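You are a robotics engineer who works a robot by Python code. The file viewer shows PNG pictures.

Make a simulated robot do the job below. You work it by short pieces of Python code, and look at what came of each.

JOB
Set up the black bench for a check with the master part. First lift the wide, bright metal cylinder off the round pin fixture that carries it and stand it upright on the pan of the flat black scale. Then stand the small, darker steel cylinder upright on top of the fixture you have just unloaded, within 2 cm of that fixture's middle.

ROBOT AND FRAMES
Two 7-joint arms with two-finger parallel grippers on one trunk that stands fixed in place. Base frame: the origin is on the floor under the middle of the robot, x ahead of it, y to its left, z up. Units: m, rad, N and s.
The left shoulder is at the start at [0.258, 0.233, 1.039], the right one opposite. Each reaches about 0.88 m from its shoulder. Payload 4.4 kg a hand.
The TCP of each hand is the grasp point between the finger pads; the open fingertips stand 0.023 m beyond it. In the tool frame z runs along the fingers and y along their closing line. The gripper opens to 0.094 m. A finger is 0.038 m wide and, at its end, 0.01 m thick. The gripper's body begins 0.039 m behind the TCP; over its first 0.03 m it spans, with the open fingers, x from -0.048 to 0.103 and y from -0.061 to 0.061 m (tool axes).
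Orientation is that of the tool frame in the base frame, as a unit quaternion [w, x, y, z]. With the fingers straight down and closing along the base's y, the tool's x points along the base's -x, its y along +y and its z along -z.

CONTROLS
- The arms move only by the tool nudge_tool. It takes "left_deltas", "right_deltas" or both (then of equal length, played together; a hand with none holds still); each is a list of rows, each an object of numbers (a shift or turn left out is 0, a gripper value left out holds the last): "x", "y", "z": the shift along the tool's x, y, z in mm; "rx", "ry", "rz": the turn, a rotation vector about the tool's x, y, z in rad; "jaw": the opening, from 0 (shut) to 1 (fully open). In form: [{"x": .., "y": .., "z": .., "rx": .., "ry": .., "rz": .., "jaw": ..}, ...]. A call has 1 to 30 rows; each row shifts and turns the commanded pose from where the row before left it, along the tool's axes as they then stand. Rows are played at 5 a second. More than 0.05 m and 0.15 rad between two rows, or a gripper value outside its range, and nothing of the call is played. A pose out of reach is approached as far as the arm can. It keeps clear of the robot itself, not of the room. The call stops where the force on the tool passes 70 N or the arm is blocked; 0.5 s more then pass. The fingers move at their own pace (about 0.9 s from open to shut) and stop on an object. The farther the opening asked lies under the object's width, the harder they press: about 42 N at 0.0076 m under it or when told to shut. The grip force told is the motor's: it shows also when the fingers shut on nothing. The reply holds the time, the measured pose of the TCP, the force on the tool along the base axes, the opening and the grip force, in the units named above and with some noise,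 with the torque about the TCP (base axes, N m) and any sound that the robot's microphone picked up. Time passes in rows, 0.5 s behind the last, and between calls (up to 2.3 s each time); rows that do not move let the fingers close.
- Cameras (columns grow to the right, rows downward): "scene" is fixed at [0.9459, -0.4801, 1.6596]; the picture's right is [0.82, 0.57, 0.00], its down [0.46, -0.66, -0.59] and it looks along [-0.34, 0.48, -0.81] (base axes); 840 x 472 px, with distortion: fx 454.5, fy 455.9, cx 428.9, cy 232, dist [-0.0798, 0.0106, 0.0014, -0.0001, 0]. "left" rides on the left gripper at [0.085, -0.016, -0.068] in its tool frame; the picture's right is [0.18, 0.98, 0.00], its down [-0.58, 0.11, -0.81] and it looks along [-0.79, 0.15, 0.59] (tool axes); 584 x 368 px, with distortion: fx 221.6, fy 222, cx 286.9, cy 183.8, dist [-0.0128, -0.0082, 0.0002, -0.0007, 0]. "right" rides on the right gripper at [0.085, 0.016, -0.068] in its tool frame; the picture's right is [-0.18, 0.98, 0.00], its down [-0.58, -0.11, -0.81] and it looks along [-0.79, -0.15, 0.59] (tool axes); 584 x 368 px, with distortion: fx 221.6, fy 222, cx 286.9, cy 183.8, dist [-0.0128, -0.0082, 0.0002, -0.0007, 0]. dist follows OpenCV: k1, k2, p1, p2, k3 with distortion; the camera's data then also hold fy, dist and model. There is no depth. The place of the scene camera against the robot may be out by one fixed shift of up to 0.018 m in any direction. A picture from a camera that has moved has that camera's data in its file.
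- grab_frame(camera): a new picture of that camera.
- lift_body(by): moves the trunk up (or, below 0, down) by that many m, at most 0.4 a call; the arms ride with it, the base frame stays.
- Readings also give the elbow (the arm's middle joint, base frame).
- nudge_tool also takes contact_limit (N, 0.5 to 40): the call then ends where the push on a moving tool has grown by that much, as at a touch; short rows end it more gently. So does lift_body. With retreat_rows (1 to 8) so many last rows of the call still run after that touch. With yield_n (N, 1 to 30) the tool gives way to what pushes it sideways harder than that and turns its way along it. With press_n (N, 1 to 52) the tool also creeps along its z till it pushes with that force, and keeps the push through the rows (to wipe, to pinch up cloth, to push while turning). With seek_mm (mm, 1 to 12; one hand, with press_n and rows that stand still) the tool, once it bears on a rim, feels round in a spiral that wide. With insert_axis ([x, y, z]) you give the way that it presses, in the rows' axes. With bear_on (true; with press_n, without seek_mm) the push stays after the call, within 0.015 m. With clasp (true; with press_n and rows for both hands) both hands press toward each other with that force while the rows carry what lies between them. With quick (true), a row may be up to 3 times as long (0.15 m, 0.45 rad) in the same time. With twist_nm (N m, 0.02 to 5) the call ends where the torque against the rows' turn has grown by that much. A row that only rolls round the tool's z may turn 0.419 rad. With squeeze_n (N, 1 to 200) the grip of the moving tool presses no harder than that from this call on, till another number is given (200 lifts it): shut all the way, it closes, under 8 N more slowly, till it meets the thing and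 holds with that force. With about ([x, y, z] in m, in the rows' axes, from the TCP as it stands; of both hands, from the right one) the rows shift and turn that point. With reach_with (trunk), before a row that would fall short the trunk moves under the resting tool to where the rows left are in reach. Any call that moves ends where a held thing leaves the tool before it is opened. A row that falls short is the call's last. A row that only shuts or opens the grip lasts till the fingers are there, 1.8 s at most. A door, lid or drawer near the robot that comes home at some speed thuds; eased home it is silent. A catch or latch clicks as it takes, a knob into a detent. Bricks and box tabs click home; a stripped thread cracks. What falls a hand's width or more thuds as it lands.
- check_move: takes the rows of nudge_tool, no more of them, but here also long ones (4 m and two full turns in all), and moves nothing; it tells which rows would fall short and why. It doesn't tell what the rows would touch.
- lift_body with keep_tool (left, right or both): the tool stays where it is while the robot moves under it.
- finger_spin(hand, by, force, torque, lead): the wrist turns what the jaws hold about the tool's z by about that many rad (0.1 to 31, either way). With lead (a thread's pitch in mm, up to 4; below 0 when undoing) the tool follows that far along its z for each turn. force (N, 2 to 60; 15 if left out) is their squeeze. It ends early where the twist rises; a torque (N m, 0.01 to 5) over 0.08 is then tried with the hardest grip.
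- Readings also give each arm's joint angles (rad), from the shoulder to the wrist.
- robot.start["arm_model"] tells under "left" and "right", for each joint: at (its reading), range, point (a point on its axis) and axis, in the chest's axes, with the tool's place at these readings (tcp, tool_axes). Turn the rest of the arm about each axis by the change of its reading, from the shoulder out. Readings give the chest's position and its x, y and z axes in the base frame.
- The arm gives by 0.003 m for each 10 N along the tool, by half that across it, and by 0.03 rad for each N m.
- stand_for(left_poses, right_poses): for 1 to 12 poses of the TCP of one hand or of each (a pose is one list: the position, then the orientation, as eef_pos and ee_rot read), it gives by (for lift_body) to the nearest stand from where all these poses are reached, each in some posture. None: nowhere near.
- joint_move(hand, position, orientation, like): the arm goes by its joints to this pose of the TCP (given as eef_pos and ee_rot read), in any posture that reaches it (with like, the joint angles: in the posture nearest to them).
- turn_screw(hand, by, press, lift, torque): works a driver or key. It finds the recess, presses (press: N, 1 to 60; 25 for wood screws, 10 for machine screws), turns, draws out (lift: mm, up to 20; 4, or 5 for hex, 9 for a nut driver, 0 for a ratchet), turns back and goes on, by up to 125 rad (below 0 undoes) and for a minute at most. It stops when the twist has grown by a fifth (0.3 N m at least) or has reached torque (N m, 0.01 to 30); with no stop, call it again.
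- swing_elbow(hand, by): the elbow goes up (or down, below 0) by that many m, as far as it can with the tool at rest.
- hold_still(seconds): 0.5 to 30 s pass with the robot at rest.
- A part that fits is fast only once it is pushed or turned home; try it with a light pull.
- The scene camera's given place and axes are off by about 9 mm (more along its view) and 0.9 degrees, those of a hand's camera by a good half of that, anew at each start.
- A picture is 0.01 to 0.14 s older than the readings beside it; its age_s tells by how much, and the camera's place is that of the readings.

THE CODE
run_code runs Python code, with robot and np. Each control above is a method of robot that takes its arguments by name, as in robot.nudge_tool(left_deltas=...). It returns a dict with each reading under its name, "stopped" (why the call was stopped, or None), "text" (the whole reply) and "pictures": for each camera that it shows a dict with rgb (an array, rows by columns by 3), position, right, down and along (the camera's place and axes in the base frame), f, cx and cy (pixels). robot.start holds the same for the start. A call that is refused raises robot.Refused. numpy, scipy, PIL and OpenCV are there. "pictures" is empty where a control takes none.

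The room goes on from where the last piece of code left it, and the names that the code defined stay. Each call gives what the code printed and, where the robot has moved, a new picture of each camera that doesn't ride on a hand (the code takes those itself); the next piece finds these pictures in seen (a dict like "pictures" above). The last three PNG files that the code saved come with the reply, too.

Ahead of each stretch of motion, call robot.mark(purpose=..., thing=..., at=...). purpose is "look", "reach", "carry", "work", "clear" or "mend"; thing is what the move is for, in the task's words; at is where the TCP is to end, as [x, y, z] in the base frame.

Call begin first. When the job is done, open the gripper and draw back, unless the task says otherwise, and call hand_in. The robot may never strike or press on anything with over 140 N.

Request:
begin()

```text
The code runs in /workdir/runs/start0.
time: 0.0
left_eef_pos: [0.5539, 0.2109, 1.1819]
left_ee_rot: [0.0, 0.0, 1.0, 0.0]
left_force: [0.8, 0.5, 0.1]
left_moment: [-0.01, 0.01, -0.03]
left_finger_gap: 0.0939
left_grasp_force: 0.1
left_joint angles: [2.676, 1.475, -1.03, 2.061, 2.276, -2.011, 1.389]
left_elbow: [0.4758, 0.5034, 1.1788]
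right_eef_pos: [0.4281, -0.1661, 1.1714]
right_ee_rot: [0.0, 0.0, 1.0, 0.0]
right_force: [0.3, 0.1, 0.8]
right_moment: [0.01, 0.02, -0.01]
right_finger_gap: 0.094
right_grasp_force: 0.1
right_joint angles: [2.519, 1.216, -0.546, 2.313, -0.588, 2.011, -1.127]
right_elbow: [0.5405, -0.4459, 1.16]
trunk travel left (down, up): [-0.041, 0.348]
chest position: [0.2083, 0.0011, 1.031]
chest axes: [[0.7255, -0.0001, -0.6882], [0.0002, 1.0, 0.0], [0.6882, -0.0001, 0.7255]]
at 0 s; pictures: scene
```

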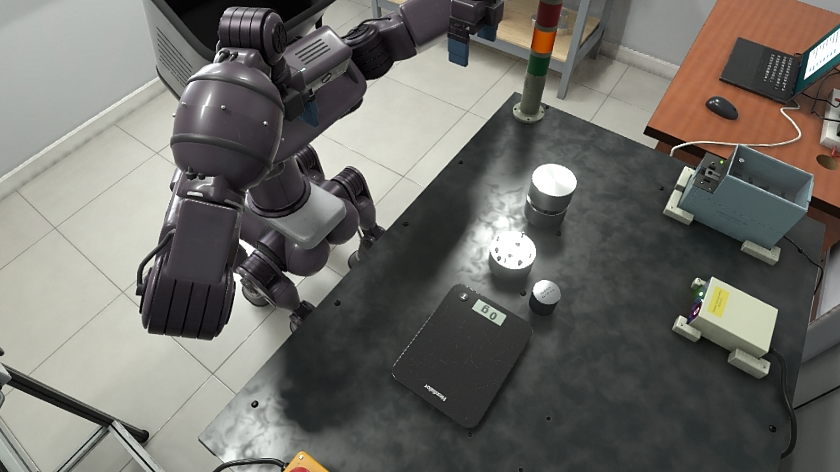

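```python
from PIL import Image
import cv2, json
S=robot.start
print(S.keys())
print(S['text'])
print(S['arm_model'])
pics={}
for c in ['scene','left','right']:
    r=robot.grab_frame(camera=c)
    p=r['pictures'][c]; pics[c]=p
    print(c,{k:v for k,v in p.items() if k!='rgb'})
im=Image.fromarray(pics['scene']['rgb'])
im.crop((380,130,640,440)).resize((1040,1240),Image.LANCZOS).save('a.png')
Image.fromarray(pics['left']['rgb']).resize((1168,736),Image.LANCZOS).save('b.png')
Image.fromarray(pics['right']['rgb']).resize((1168,736),Image.LANCZOS).save('c.png')
```

```text
dict_keys(['stopped', 'text', 'time', 'left_eef_pos', 'left_ee_rot', 'left_force', 'left_moment', 'left_finger_gap', 'left_grasp_force', 'left_joint angles', 'left_elbow', 'right_eef_pos', 'right_ee_rot', 'right_force', 'right_moment', 'right_finger_gap', 'right_grasp_force', 'right_joint angles', 'right_elbow', 'trunk travel left (down, up)', 'chest position', 'chest axes', 'pictures', 'arm_model'])
time: 0.0
left_eef_pos: [0.5539, 0.2109, 1.1819]
left_ee_rot: [0.0, 0.0, 1.0, 0.0]
left_force: [0.8, 0.5, 0.1]
left_moment: [-0.01, 0.01, -0.03]
left_finger_gap: 0.0939
left_grasp_force: 0.1
left_joint angles: [2.676, 1.475, -1.03, 2.061, 2.276, -2.011, 1.389]
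left_elbow: [0.4758, 0.5034, 1.1788]
right_eef_pos: [0.4281, -0.1661, 1.1714]
right_ee_rot: [0.0, 0.0, 1.0, 0.0]
right_force: [0.3, 0.1, 0.8]
right_moment: [0.01, 0.02, -0.01]
right_finger_gap: 0.094
right_grasp_force: 0.1
right_joint angles: [2.519, 1.216, -0.546, 2.313, -0.588, 2.011, -1.127]
right_elbow: [0.5405, -0.4459, 1.16]
trunk travel left (down, up): [-0.041, 0.348]
chest position: [0.2083, 0.0011, 1.031]
chest axes: [[0.7255, -0.0001, -0.6882], [0.0002, 1.0, 0.0], [0.6882, -0.0001, 0.7255]]
{'left': {'at': [2.67524, 1.47515, -1.02974, 2.06088, 2.27539, -2.0101, 1.38858], 'range': [[-1.15192, 2.96706], [-0.40143, 2.56563], [-2.56563, 2.56563], [0.03491, 2.51327], [-2.86234, 2.86234], [-2.00713, 2.00713], [-3.00197, 3.00197]], 'point': [[0.02, 0.1708, 0.0], [0.0298, 0.2326, 0.0395], [0.0493, 0.3201, 0.1071], [0.0914, 0.5057, 0.2901], [0.0755, 0.4202, 0.3654], [0.0347, 0.2111, 0.4644], [0.0725, 0.2111, 0.4245]], 'axis': [[0.0, -0.9553, -0.2955], [-0.8932, -0.1329, 0.4296], [-0.1733, -0.7798, -0.6016], [0.9793, -0.2012, -0.0214], [0.1737, 0.8901, -0.4214], [-0.7134, -0.1812, -0.6769], [-0.6883, 0.0, 0.7255]], 'slides': [False, False, False, False, False, False, False], 'tcp': [0.1462, 0.2111, 0.3469], 'tool_axes': [[-0.7255, 0.0, -0.6883], [0.0, 1.0, 0.0], [0.6883, 0.0, -0.7255]]}, 'right': {'at': [2.51851, 1.21597, -0.54576, 2.31169, -0.588, 2.00992, -1.12661], 'range': [[-1.15192, 2.96706], [-0.40143, 2.56563], [-2.56563, 2.56563], [0.03491, 2.51327], [-2.86234, 2.86234], [-2.00713, 2.00713], [-3.00197, 3.00197]], 'point': [[0.02, -0.1708, 0.0], [0.0327, -0.2331, 0.0378], [0.0727, -0.3018, 0.1172], [0.1514, -0.4447, 0.3247], [0.0864, -0.3569, 0.3608], [-0.0486, -0.1648, 0.3705], [-0.0108, -0.1648, 0.3306]], 'axis': [[0.0, -0.9553, 0.2955], [0.8121, -0.1724, -0.5574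], [0.3553, -0.6116, 0.7069], [-0.8172, -0.5704, -0.0828], [-0.5747, 0.8173, 0.0412], [-0.6554, -0.4296, -0.6212], [0.6879, 0.0, -0.7258]], 'slides': [False, False, False, False, False, False, False], 'tcp': [0.0628, -0.1648, 0.2529], 'tool_axes': [[-0.7258, 0.0002, -0.6879], [0.0001, 1.0, 0.0001], [0.6879, 0.0, -0.7258]]}}
scene {'position': array([ 0.9459, -0.4801,  1.6596]), 'right': array([0.8201, 0.5722, 0.    ]), 'down': array([ 0.4615, -0.6614, -0.5913]), 'along': array([-0.3383,  0.4849, -0.8065]), 'f': 454.5, 'cx': 428.9, 'cy': 232.0, 'fy': 455.9, 'dist': array([-0.0798,  0.0106,  0.0014, -0.0001,  0.    ]), 'model': 'radial', 'age_s': 0.108}
left {'position': array([0.4703, 0.1941, 1.2519]), 'right': array([-0.1831,  0.983 ,  0.0014]), 'down': array([0.5825, 0.1073, 0.8057]), 'along': array([ 0.792 ,  0.1484, -0.5923]), 'f': 221.6, 'cx': 286.9, 'cy': 183.8, 'fy': 222.0, 'dist': array([-0.0128, -0.0082,  0.0002, -0.0007,  0.    ]), 'model': 'radial', 'age_s': 0.049}
right {'position': array([ 0.343 , -0.1484,  1.2388]), 'right': array([ 1.835e-01,  9.830e-01, -2.000e-04]), 'down': array([ 0.5814, -0.1084,  0.8064]), 'along': array([ 0.7927, -0.1481, -0.5914]), 'f': 221.6, 'cx': 286.9, 'cy': 183.8, 'fy': 222.0, 'dist': array([-0.0128, -0.0082,  0.0002, -0.0007,  0.    ]), 'model': 'radial', 'age_s': 0.052}
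at 0 s; pictures: a.png, b.png, c.png
```

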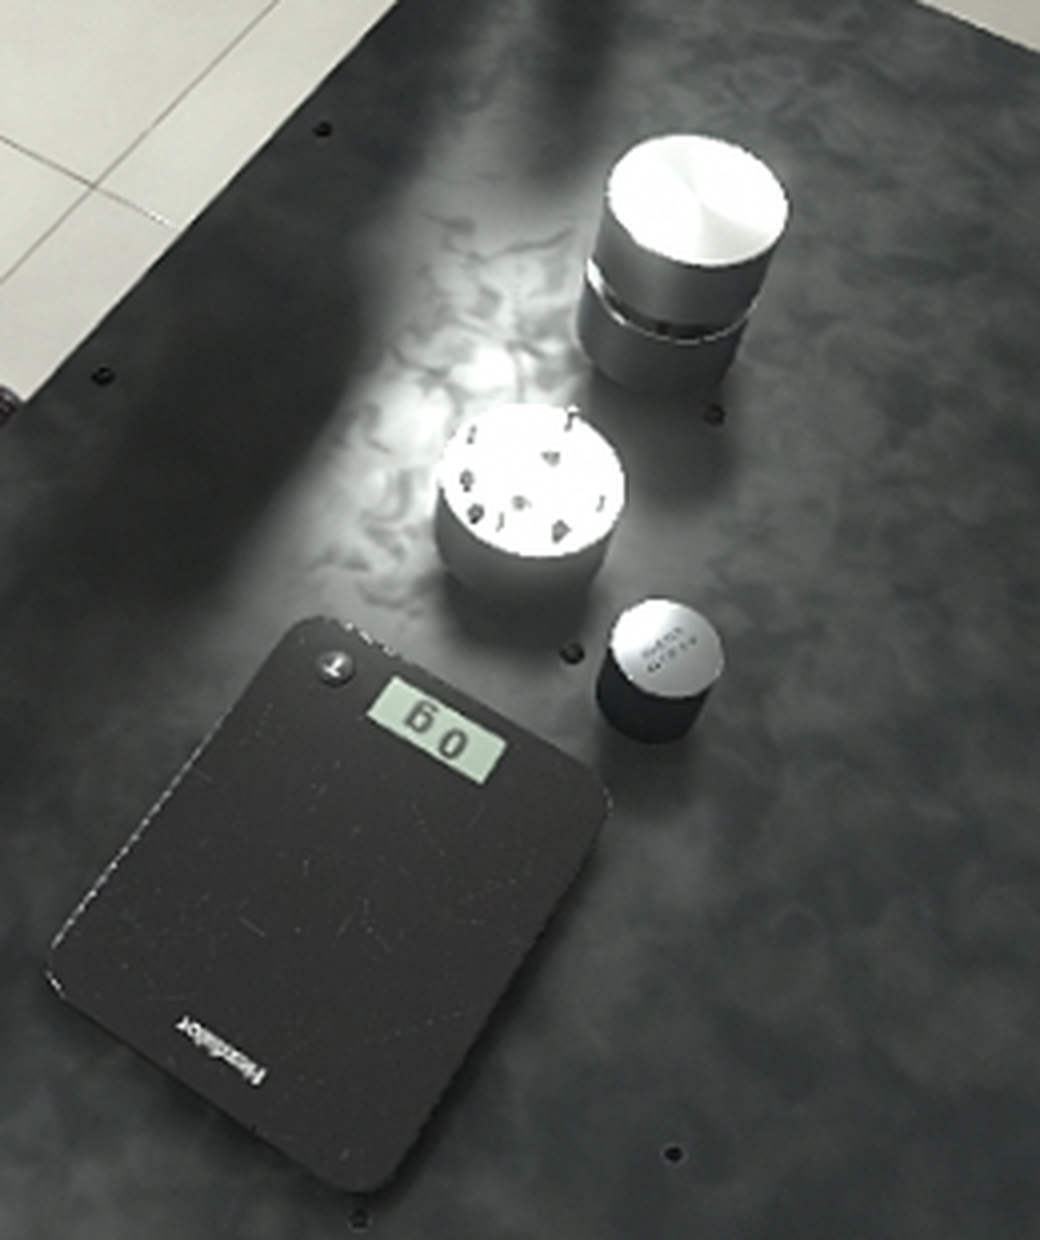

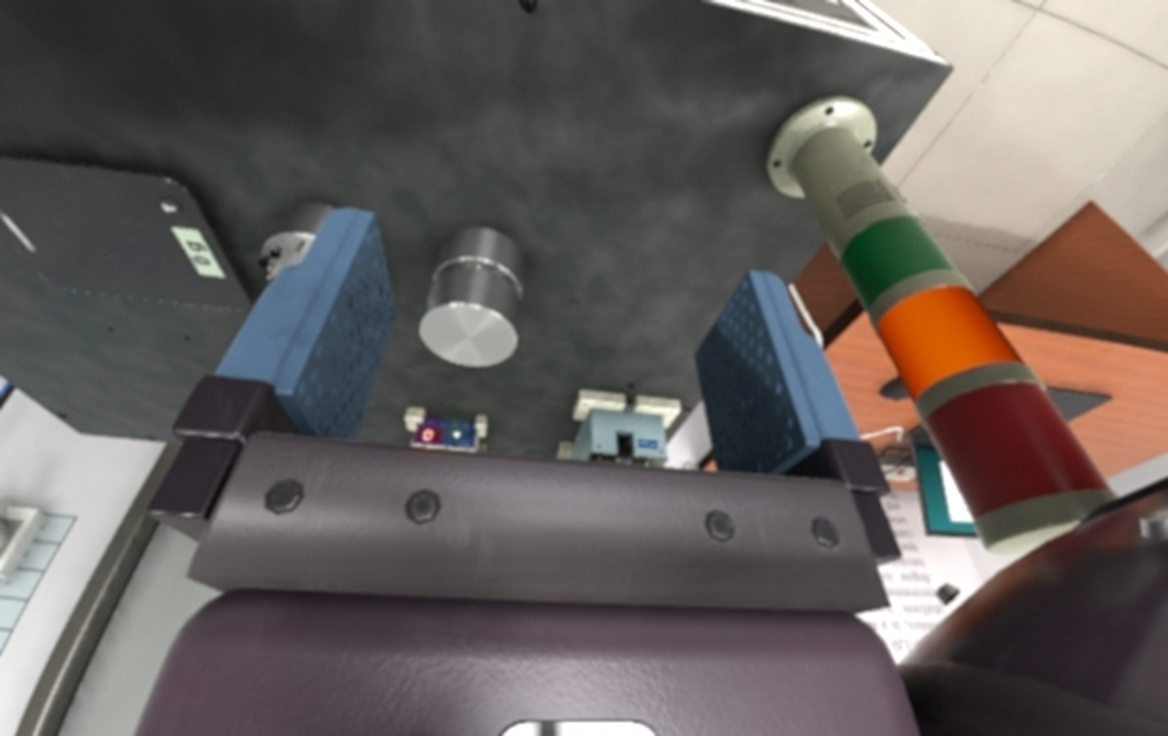

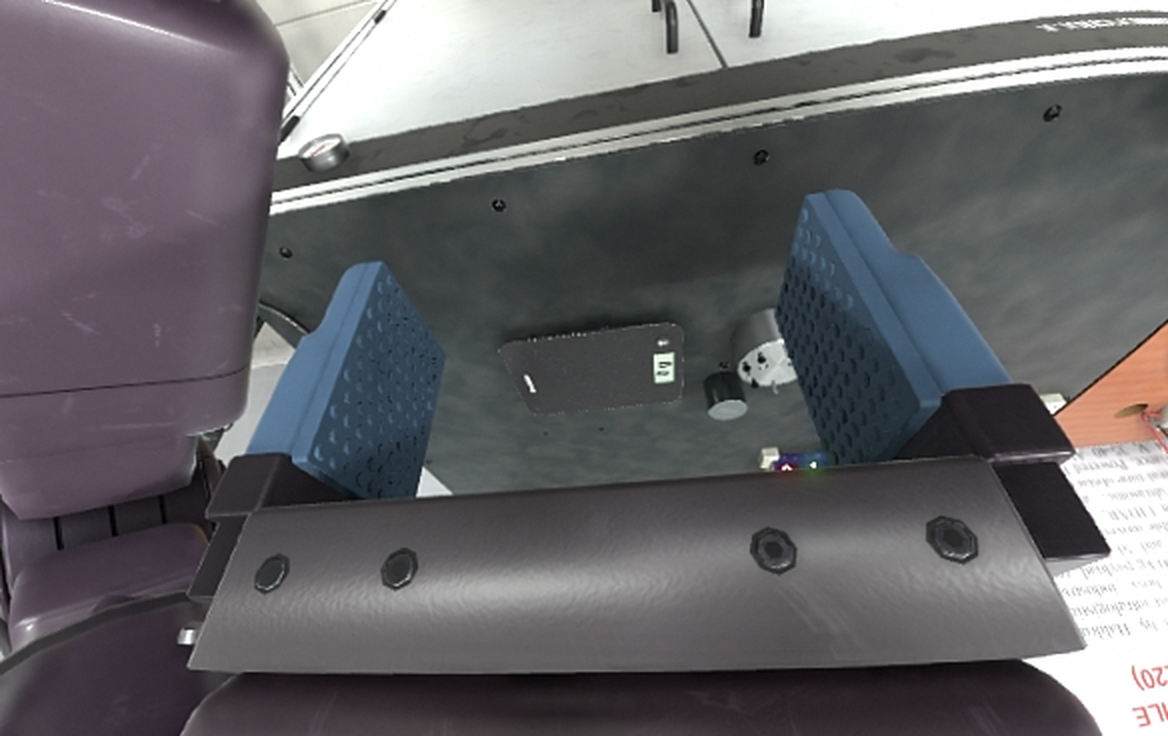

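```python
def KD(p): return np.array([[p['f'],0,p['cx']],[0,p.get('fy',p['f']),p['cy']],[0,0,1.]]), np.array(p['dist'],float)
def Rm(p): return np.stack([p['right'],p['down'],p['along']],1)
def ray(p,uv):
    K,D=KD(p)
    n=cv2.undistortPointsIter(np.array([[uv]],float),K,D,None,None,(cv2.TERM_CRITERIA_COUNT|cv2.TERM_CRITERIA_EPS,50,1e-9))[0,0]
    d=Rm(p)@np.array([n[0],n[1],1.]); return np.array(p['position'],float), d/np.linalg.norm(d)
def proj(p,X):
    K,D=KD(p); X=np.atleast_2d(np.array(X,float))
    Xc=(X-p['position'])@Rm(p)
    return cv2.projectPoints(Xc,np.zeros(3),np.zeros(3),K,D)[0][:,0]
def onz(p,uv,z):
    o,d=ray(p,uv); return o+d*(z-o[2])/d[2]
def tri(obs):
    A=np.zeros((3,3));b=np.zeros(3);rs=[]
    for p,uv in obs:
        o,d=ray(p,uv);M=np.eye(3)-np.outer(d,d);A+=M;b+=M@o;rs.append((o,M))
    X=np.linalg.solve(A,b)
    return X,[np.linalg.norm(M@(X-o)) for o,M in rs]
from PIL import ImageDraw
def zoom(p,box,s,name,grid=10,pts=None,gamma=1.0):
    a=p['rgb']
    if gamma!=1: a=(255*(a/255.)**gamma).astype(np.uint8)
    im=Image.fromarray(a).crop(box); im=im.resize((im.width*s,im.height*s),Image.BICUBIC)
    d=ImageDraw.Draw(im)
    if grid:
        for x in range(-(-box[0]//grid)*grid,box[2],grid):
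            X=(x-box[0]+.5)*s; d.line([X,0,X,8],fill='yellow'); d.text((X+2,8),str(x),fill='yellow')
        for y in range(-(-box[1]//grid)*grid,box[3],grid):
            Y=(y-box[1]+.5)*s; d.line([0,Y,8,Y],fill='yellow'); d.text((10,Y-5),str(y),fill='yellow')
    if pts is not None:
        for u,v in pts:
            X=(u-box[0]+.5)*s;Y=(v-box[1]+.5)*s; d.ellipse([X-1,Y-1,X+1,Y+1],fill='red')
    im.save(name)
def avg(cam,n=6):
    ps=[robot.grab_frame(camera=cam)['pictures'][cam] for i in range(n)]
    p=dict(ps[-1]); p['rgb']=np.mean([q['rgb'].astype(float) for q in ps],0).round().astype(np.uint8)
    for k in ['position','right','down','along']: p[k]=np.mean([q[k] for q in ps],0)
    return p
P0={c:avg(c) for c in ['scene','left','right']}
zoom(P0['scene'],(470,150,600,330),7,'a.png')
zoom(P0['left'],(60,70,280,200),6,'b.png',gamma=.7)
zoom(P0['right'],(230,140,410,230),7,'c.png',gamma=.7)
```

```text
at 0 s; pictures: a.png, b.png, c.png
```

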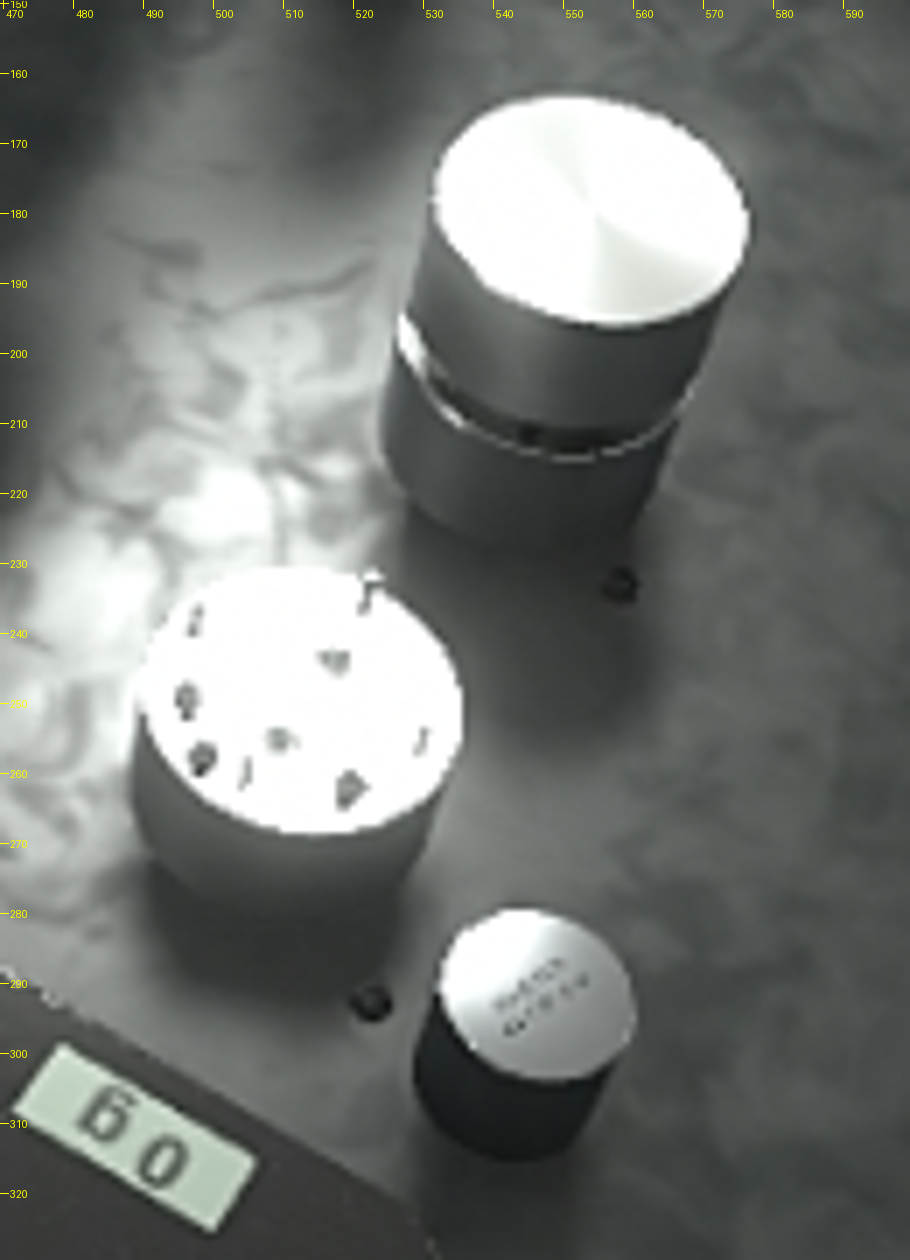

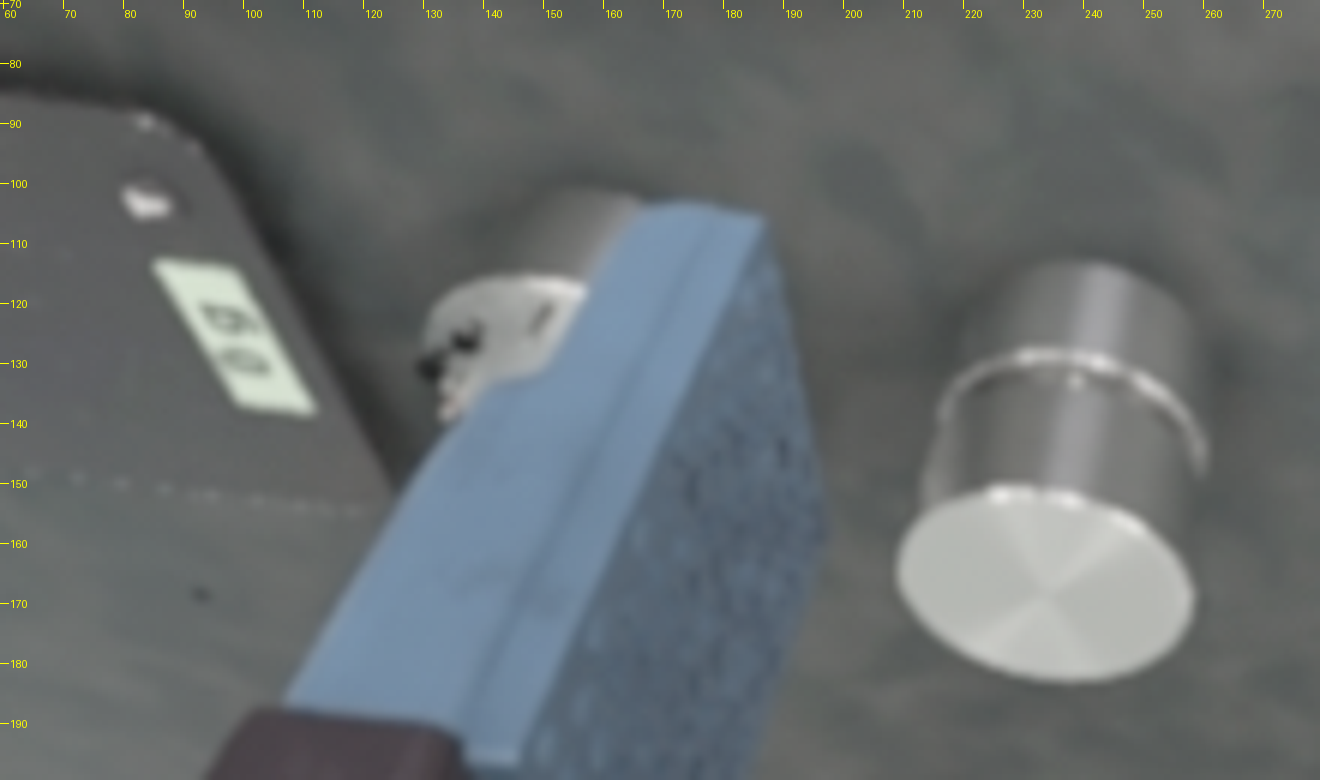

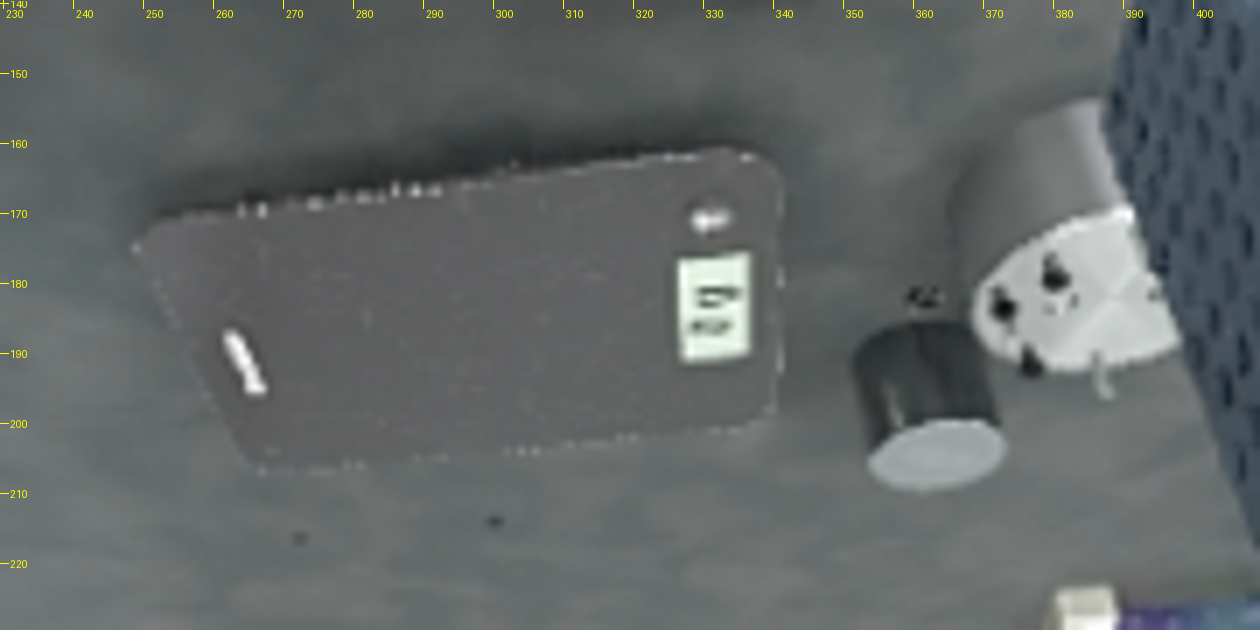

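```python
s,l,r=P0['scene'],P0['left'],P0['right']
def Z(box,sc,X,Y): return (box[0]+X/sc-.5, box[1]+Y/sc-.5)
zs=lambda X,Y:Z((470,150),7,X,Y); zl=lambda X,Y:Z((60,70),6,X,Y); zr=lambda X,Y:Z((230,140),7,X,Y)
obs={
'bigtop':[(s,zs(595,209)),(l,zl(1046,590))],
'smalltop':[(s,zs(539,994)),(r,zr(937,455))],
'dispA':[(s,zs(62,1042)),(l,zl(236,268)),(r,zr(750,253))],
'dispB':[(s,zs(11,1112)),(l,zl(152,259)),(r,zr(678,259))],
'dispC':[(s,zs(215,1234)),(l,zl(238,406)),(r,zr(681,363))],
'dispD':[(s,zs(259,1161)),(l,zl(320,415)),(r,zr(750,356))],
'screw':[(s,zs(371,1003)),(r,zr(923,296))],
'screwE1':[(s,(405.5,223.7)),(r,(380.3,78.3))],
'screwE2':[(s,(460.5,162)),(r,(525.5,56.3)),(l,(263.8,1.5))],
'screwE3':[(s,(337.5,302.5)),(r,(249.3,102.5))],
'fix2':[(s,zs(302,698)),(r,zr(1112,297))],
}
for k,v in obs.items():
    X,e=tri(v); print(k,X.round(4),np.round(e,4))
    if len(v)==3:
        X,e=tri(v[1:]); print('   hand only',X.round(4),np.round(e,4))
```

```text
bigtop [0.7949 0.1613 0.9938] [0.0082 0.0082]
smalltop [ 0.8925 -0.0346  0.9302] [0.005 0.005]
dispA [ 0.7878 -0.1041  0.9019] [0.0075 0.0045 0.0034]
   hand only [ 0.784  -0.1068  0.9022] [0.0004 0.0004]
dispB [ 0.7876 -0.1291  0.9017] [0.0072 0.004  0.0038]
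   hand only [ 0.7845 -0.1319  0.9016] [0.001 0.001]
dispC [ 0.8494 -0.1303  0.9036] [0.0077 0.0044 0.0037]
   hand only [ 0.8463 -0.1334  0.9031] [0. 0.]
dispD [ 0.8494 -0.1045  0.903 ] [0.0065 0.0038 0.003 ]
   hand only [ 0.8468 -0.1071  0.9025] [0.0002 0.0002]
screw [ 0.8517 -0.0342  0.8829] [0.0048 0.0048]
screwE1 [ 0.5637 -0.0254  0.8777] [0.0041 0.0041]
screwE2 [0.5626 0.1877 0.8884] [0.0077 0.007  0.0065]
   hand only [0.5587 0.1831 0.8905] [0.0051 0.0051]
screwE3 [ 0.5678 -0.2543  0.88  ] [0.0063 0.0063]
fix2 [0.7969 0.0133 0.9297] [0.0039 0.0039]
at 0 s; pictures: none, as the robot has not moved
```

```python
from scipy.optimize import least_squares
from scipy.spatial.transform import Rotation as Rot
from scipy.ndimage import map_coordinates
def adj(p,d):
    q=dict(p); R=Rm(p); 
    U,_,Vt=np.linalg.svd(R); R=U@Vt
    R2=R@Rot.from_rotvec(d[3:]).as_matrix()
    q['position']=np.array(p['position'])+R@d[:3]; q['right'],q['down'],q['along']=R2.T
    return q
zoom(r,(100,30,560,140),3,'a.png',grid=20,gamma=.7)
zoom(l,(230,0,500,110),4,'b.png',grid=20,gamma=.7)
zoom(s,(190,80,620,450),3,'c.png',grid=20,gamma=.7)
def edge_pts(p,c,rad,z,angs,w=2.5,sign=None):
    g=p['rgb'].astype(float).mean(2); out=[]
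    for a in angs:
        X=lambda a:[c[0]+rad*np.cos(a),c[1]+rad*np.sin(a),z]
        u=proj(p,X(a))[0]; t=proj(p,X(a+.01))[0]-u; n=np.array([t[1],-t[0]]); n/=np.linalg.norm(n)
        if n@(u-proj(p,[c[0],c[1],z])[0])<0:n=-n
        ts=np.arange(-w,w+.01,.1); pts=u+ts[:,None]*n
        v=map_coordinates(g,[pts[:,1],pts[:,0]],order=3,prefilter=True)
        d=np.gradient(v); d=np.abs(d) if sign is None else sign*d
        i=d.argmax()
        if 0<i<len(ts)-1: out.append(pts[i])
    return np.array(out)
def fitc(p,pts,z):
    X=np.array([onz(p,u,z) for u in pts])[:,:2]
    f=lambda v:np.linalg.norm(X-v[:2],axis=1)-v[2]
    o=least_squares(f,[*X.mean(0),.03],loss='soft_l1',f_scale=.0005); return o.x,np.std(o.fun)
A=np.linspace(0,2*np.pi,40,endpoint=False)
E={}
for nm,p,uv,z,rad in [('big_s',s,zs(595,209),.992,.04),('big_l',l,zl(1046,590),.992,.04),('sm_s',s,zs(539,994),.93,.024),('sm_r',r,zr(937,455),.93,.024),('f2_s',s,zs(302,698),.93,.044)]:
    c=onz(p,uv,z)
    for it in range(2):
        e=edge_pts(p,c,rad,z,A,sign=-1); v,sd=fitc(p,e,z); c=v[:2];rad=v[2]
    E[nm]=e; print(nm,v.round(4),round(sd,4),len(e))
```

```text
big_s [0.7965 0.1726 0.0444] 0.0005 40
big_l [0.7886 0.1567 0.0439] 0.0005 40
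sm_s [ 0.8928 -0.0289  0.0251] 0.0004 40
sm_r [ 0.8888 -0.039   0.0256] 0.0007 40
f2_s [0.7965 0.0183 0.0447] 0.0011 39
at 0 s; pictures: a.png, b.png, c.png
```

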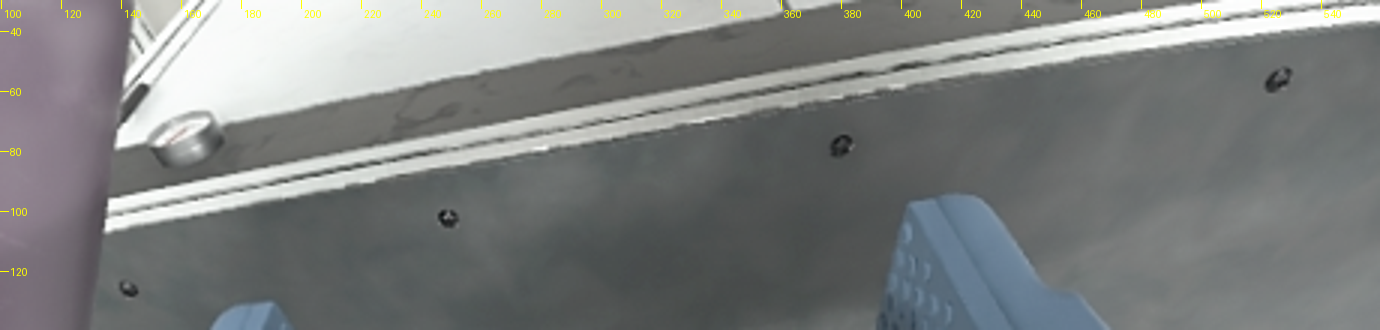

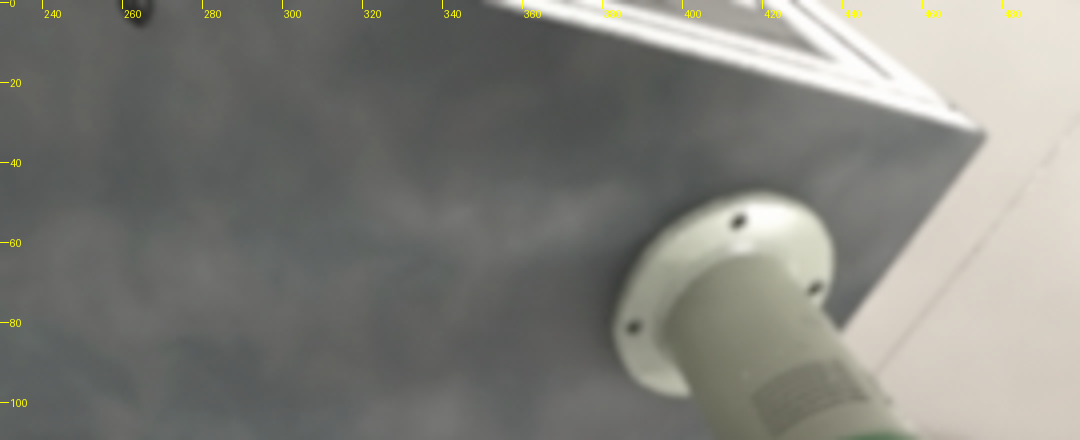

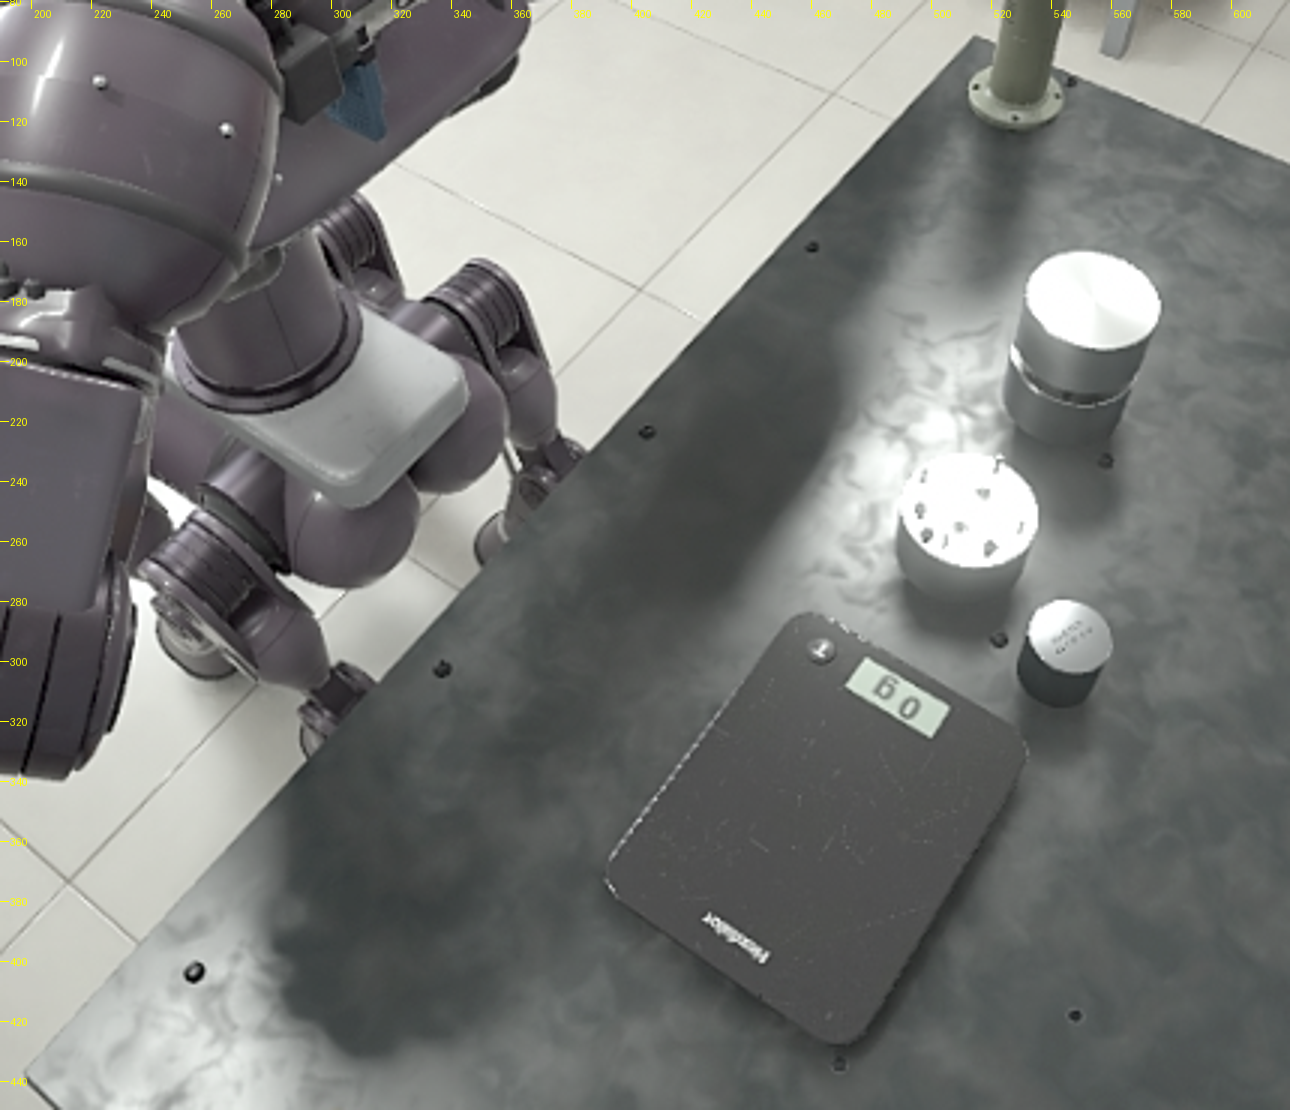

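```python
zoom(r,(85,115,245,345),5,'a.png',grid=10,gamma=.7)
zoom(r,(370,85,570,335),5,'b.png',grid=10,gamma=.7)
zoom(s,(430,0,600,135),7,'c.png',grid=10,gamma=.7)
```

```text
at 0 s; pictures: a.png, b.png, c.png
```

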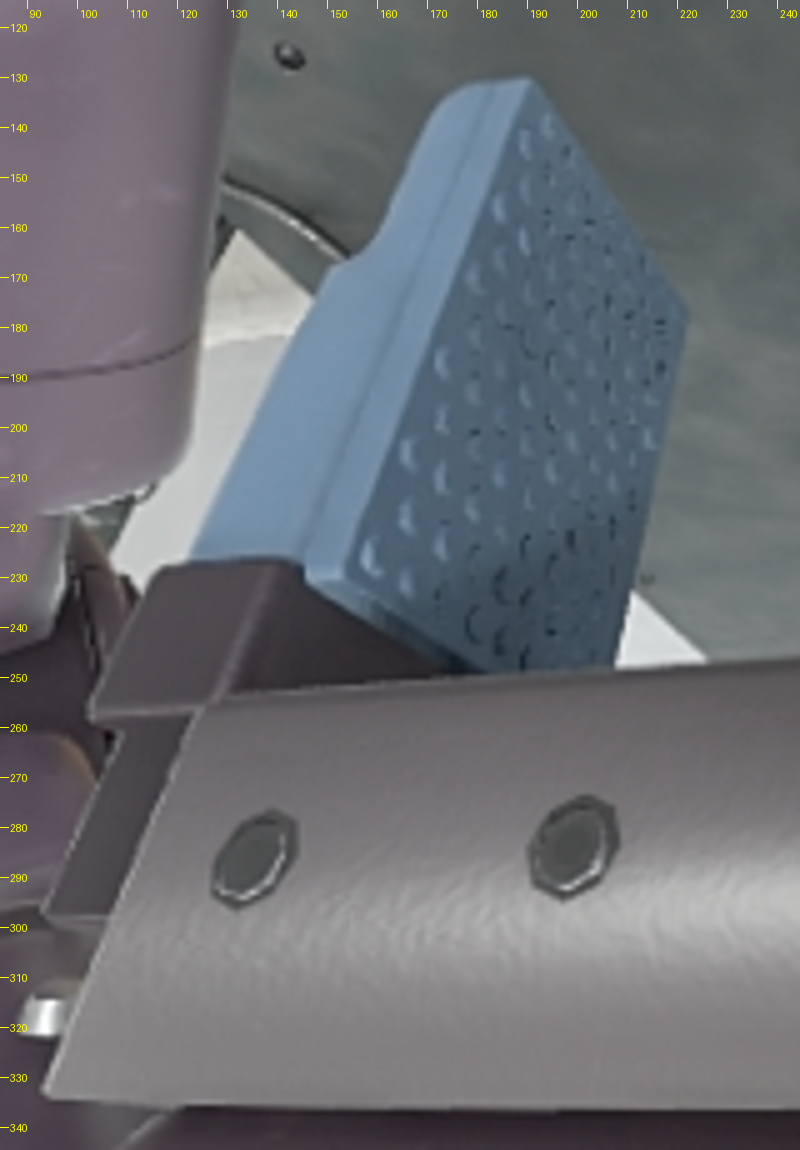

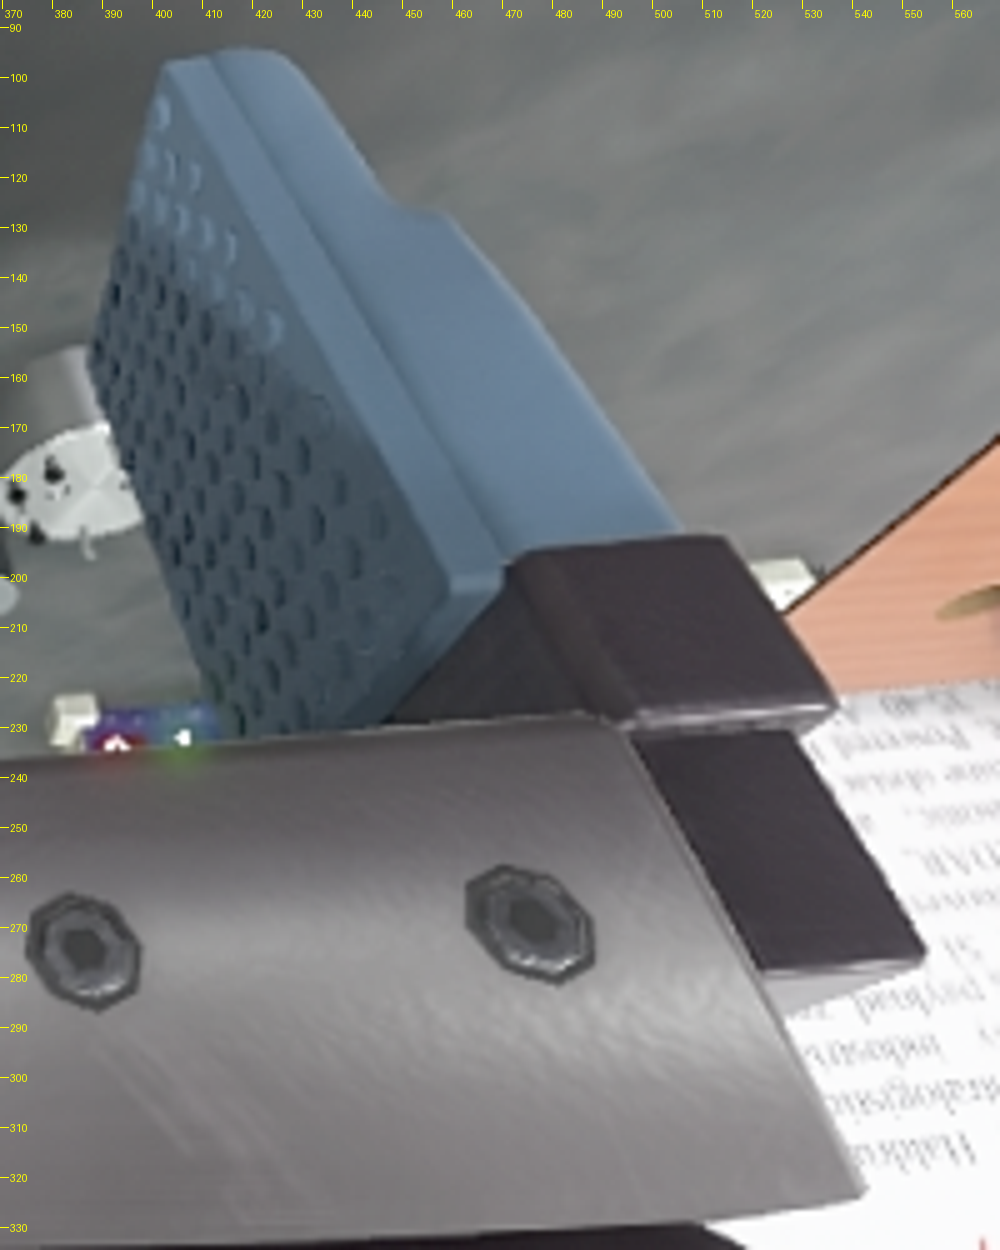

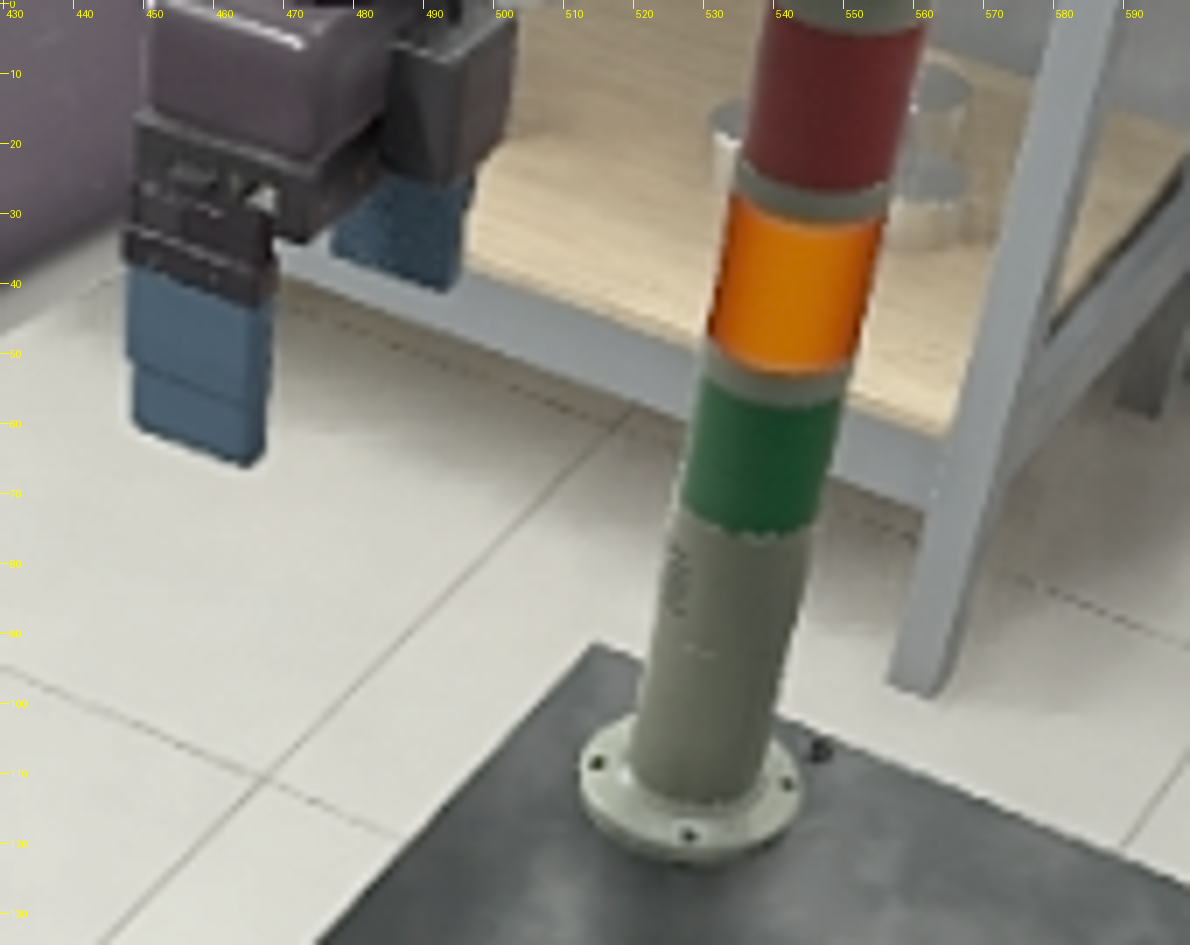

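```python
def q2R(q): return Rot.from_quat([q[1],q[2],q[3],q[0]]).as_matrix()
def R2q(R): x=Rot.from_matrix(R).as_quat(); return [x[3],x[0],x[1],x[2]]
st=robot.grab_frame(camera='right'); print(st.keys()); print(st['text'])
za=lambda X,Y:Z((85,115),5,X,Y); zb=lambda X,Y:Z((370,85),5,X,Y); h=lambda X,Y:(X/2-.5,Y/2-.5)
GR={'tipN':(za(531,77),zb(165,60)),'tipF':(za(690,315),zb(86,360)),'padB':(za(340,578),zb(452,590)),
    'so':(za(255,860),zb(530,924)),'si':(za(574,847),zb(84,951)),'bc':(za(42,1096),zb(866,1195))}
GL={'tipN':(zl(766,217),h(750,270)),'tipF':(zl(830,530),h(696,355)),'so':(h(284,495),h(824,532)),'si':(h(422,505),h(719,525)),'bc':(h(188,575),h(887,607))}
def intool(p,pos,R):
    q=dict(p); q['position']=R.T@(np.array(p['position'])-pos)
    for k in['right','down','along']: q[k]=R.T@np.array(p[k])
    return q
R0=q2R([0,0,1,0])
for c,p,G in[('right',r,GR),('left',l,GL)]:
    t=intool(p,np.array(S[c+'_eef_pos']),R0); print(c,t['position'],t['right'],t['down'],t['along'])
    t['position']=np.array([.085,.016 if c=='right' else -.016,-.068])
    for k,(a,b) in G.items():
        m=dict(t)
        o1,d1=ray(t,a); o2,d2=ray(t,b); F=np.array([1,-1,1]); o1=o1*F;d1=d1*F
        M1=np.eye(3)-np.outer(d1,d1);M2=np.eye(3)-np.outer(d2,d2)
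        X=np.linalg.solve(M1+M2,M1@o1+M2@o2); print(k,X.round(4),np.linalg.norm(M1@(X-o1)).round(5))
```

```text
dict_keys(['stopped', 'text', 'taken', 'pictures'])
taken
right [ 0.0851  0.0177 -0.0674] [-1.835e-01  9.830e-01  2.000e-04] [-0.5814 -0.1084 -0.8064] [-0.7927 -0.1481  0.5914]
tipN [-0.0096  0.0751  0.0627] 0.00011
tipF [-0.065   0.0737  0.0602] 0.00056
padB [-0.0112  0.0764 -0.0172] 0.00015
so [-0.0003  0.0639 -0.0483] 0.00021
si [-0.0009  0.0354 -0.0481] 0.00011
bc [-0.0004  0.0758 -0.0651] 0.00035
left [ 0.0836 -0.0168 -0.07  ] [ 0.1831  0.983  -0.0014] [-0.5825  0.1073 -0.8057] [-0.792   0.1484  0.5923]
tipN [-0.0003  0.0585  0.0437] 0.00011
tipF [-0.0436  0.0578  0.0422] 0.0005
so [ 0.0033  0.0515 -0.0411] 0.00045
si [ 0.0027  0.0286 -0.0408] 0.00023
bc [ 0.0021  0.0614 -0.0545] 0.0007
at 0 s; pictures: none, as the robot has not moved
```

```python
NOM={'right':dict(position=np.array([.085,.016,-.068]),right=np.array([-.1835,.983,0]),down=np.array([-.5814,-.1084,-.8064]),along=np.array([-.7927,-.1481,.5914])),
     'left':dict(position=np.array([.085,-.016,-.068]),right=np.array([.1835,.983,0]),down=np.array([-.5814,.1084,-.8064]),along=np.array([-.7927,.1481,.5914]))}
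for c,p in[('right',r),('left',l)]:
    for k in['f','fy','cx','cy','dist']:NOM[c][k]=p[k]
zc=lambda X,Y:Z((190,80),3,X,Y); zra=lambda X,Y:Z((100,30),3,X,Y); zlb=lambda X,Y:Z((230,0),4,X,Y); zt=lambda X,Y:Z((430,0),7,X,Y)
V={'s':(s,'scene'),'l':(l,'left'),'r':(r,'right')}
PT={ # name: (zgroup, obs)
'dispA':('disp',[('s',zs(62,1042)),('l',zl(236,268)),('r',zr(750,253))]),
'dispB':('disp',[('s',zs(11,1112)),('l',zl(152,259)),('r',zr(678,259))]),
'dispC':('disp',[('s',zs(215,1234)),('l',zl(238,406)),('r',zr(681,363))]),
'dispD':('disp',[('s',zs(259,1161)),('l',zl(320,415)),('r',zr(750,356))]),
'logo':('disp',[('s',zc(736,938)),('r',zr(245,363))]),
'screw':('scr',[('s',zs(371,1003)),('r',zr(923,296))]),
'E1':('scr',[('s',zc(647,432)),('r',zra(841,146))]),
'E2':('scr',[('s',zc(812,247)),('r',zra(1278,79))]),
'E3':('scr',[('s',zc(443,669)),('r',zra(448,218))]),
'E4':('scr',[('s',zc(194,972)),('r',zra(128,289))]),
'M2':('scr',[('s',zc(839,1064)),('r',zr(300,538))]),
'M3':('scr',[('s',zc(1075,1015)),('r',zr(494,522)),('l',h(111,329))]),
'corner':('bench',[('s',zt(594,642)),('l',zlb(988,134))]),
'tw1':('tw',[('s',zt(597,763)),('l',zlb(738,221))]),
'tw2':('tw',[('s',zt(689,835)),('l',zlb(633,327))]),
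}
CI={'big':[('s',E['big_s']),('l',E['big_l'])],'small':[('s',E['sm_s']),('r',E['sm_r'])]}
CI0={'big':[.79,.16,.99,.044],'small':[.89,-.039,.93,.025]}
G0={'tipN':[.019,.047,.023],'tipF':[-.019,.047,.023],'padB':[.019,.047,-.03],'so':[.03,.04,-.05],'si':[.03,.022,-.05],'bc':[.03,.048,-.06]}
def bundle(verbose=True):
    x0=[];ix={}
    def add(n,v): ix[n]=slice(len(x0),len(x0)+len(v)); x0.extend(v)
    for c in['scene','left','right']: add(c,[0]*6)
    for v in V:
        if V[v][1]!='scene': add('v'+v,[0]*6)
    for k,(g,o) in PT.items():
        X,_=tri([(V[v][0],u) for v,u in o]); add('p'+k,X[:2])
        if 'z'+g not in ix: add('z'+g,[X[2]])
    for k in CI: add('c'+k,CI0[k])
    for k in G0: add('g'+k,G0[k])
    def cams(x): return {v:adj(p,x[ix[c]]+(x[ix['v'+v]] if c!='scene' else 0)) for v,(p,c) in V.items()}
    def res(x,show=False):
        C=cams(x);out=[]
        def put(n,e):
            e=np.ravel(e); out.append(e)
            if show and np.abs(e).max()>2: print(n,np.round(e,1) if len(e)<9 else np.std(e).round(2))
        put('ps',x[ix['scene']]/np.array([.012,.012,.014,.01,.01,.01]))
        for c in['left','right']: put('p'+c,x[ix[c]]/np.array([.003,.003,.005,.006,.006,.006]))
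        for v in V:
            if V[v][1]!='scene': put('v'+v,x[ix['v'+v]]/np.array([.0005]*3+[.001]*3))
        for k,(g,o) in PT.items():
            X=[*x[ix['p'+k]],x[ix['z'+g]][0]]
            for v,u in o: put(k+v,(proj(C[v],X)[0]-u)/.4)
        for k,o in CI.items():
            c=x[ix['c'+k]]
            for v,e in o:
                p=C[v];K,D=KD(p); n=cv2.undistortPoints(e[:,None,:],K,D)[:,0]; d=np.c_[n,np.ones(len(n))]@Rm(p).T
                t=(c[2]-p['position'][2])/d[:,2]; X=p['position']+d*t[:,None]
                put(k+v,(np.linalg.norm(X[:,:2]-c[:2],axis=1)-c[3])/(t/p['f'])/1.0)
        for c,G in[('right',GR),('left',GL)]:
            t=adj(NOM[c],x[ix[c]])
            for k,(a,b) in G.items():
                X=x[ix['g'+k]]; put(c+k,(proj(t,[X*[1,-1,1],X])-np.array([a,b]))/(.5 if c=='right' else .8))
        put('tipN',(x[ix['gtipN']]-[.0185,.047,.0225])/[.001,.0003,.001]);put('tipF',(x[ix['gtipF']]-[-.0185,.047,.0225])/[.001,.0003,.001])
        put('padB',(x[ix['gpadB']][:2]-[.0185,.047])/[.001,.0005])
        return np.concatenate(out)
    o=least_squares(res,np.array(x0,float),loss='soft_l1',f_scale=1.5,x_scale=.001,diff_step=None)
    x=o.x; sd=np.sqrt(np.diag(np.linalg.inv(o.jac.T@o.jac)))
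    if verbose:
        res(x,True)
        for n,i in ix.items():
            if n[0] not in 'pv': print(n,x[i].round(4),sd[i].round(4))
    return {n:x[i] for n,i in ix.items()},cams(x)
B,C=bundle()
```

```text
pright [-1.6 -0.4  2.4  1.1  0.2  0.4]
dispDs [ 2.1 -0.2]
M2r [-16.8 -34.6]
M3s [-4.4  0.3]
M3l [88.2 10.8]
scene [-0.0033  0.0103  0.0016 -0.002  -0.008   0.0111] [0.0051 0.0033 0.0038 0.0031 0.005  0.0033]
left [ 0.0041 -0.0002 -0.0012  0.0091 -0.0014 -0.0048] [0.0003 0.0008 0.0008 0.0037 0.0029 0.0019]
right [-0.0047 -0.0012  0.0119  0.0069  0.0013  0.0022] [0.0003 0.0007 0.0008 0.0029 0.0022 0.0013]
zdisp [0.8937] [0.0024]
zscr [0.8768] [0.0023]
zbench [0.8721] [0.005]
ztw [0.8882] [0.0037]
cbig [0.7946 0.1582 0.9813 0.0447] [0.0025 0.0011 0.0021 0.0003]
csmall [ 0.8895 -0.0453  0.9223  0.0251] [0.0028 0.0013 0.0024 0.0003]
gtipN [0.0184 0.0471 0.0223] [0.0007 0.0003 0.0008]
gtipF [-0.018   0.047   0.0225] [0.0007 0.0003 0.0008]
gpadB [ 0.0181  0.047  -0.0283] [0.0007 0.0004 0.0008]
gso [ 0.0249  0.0391 -0.0476] [0.0009 0.0005 0.0008]
gsi [ 0.0247  0.0216 -0.0475] [0.001  0.0003 0.0008]
gbc [ 0.0253  0.0459 -0.0579] [0.0009 0.0006 0.0008]
at 0 s; pictures: none, as the robot has not moved
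```

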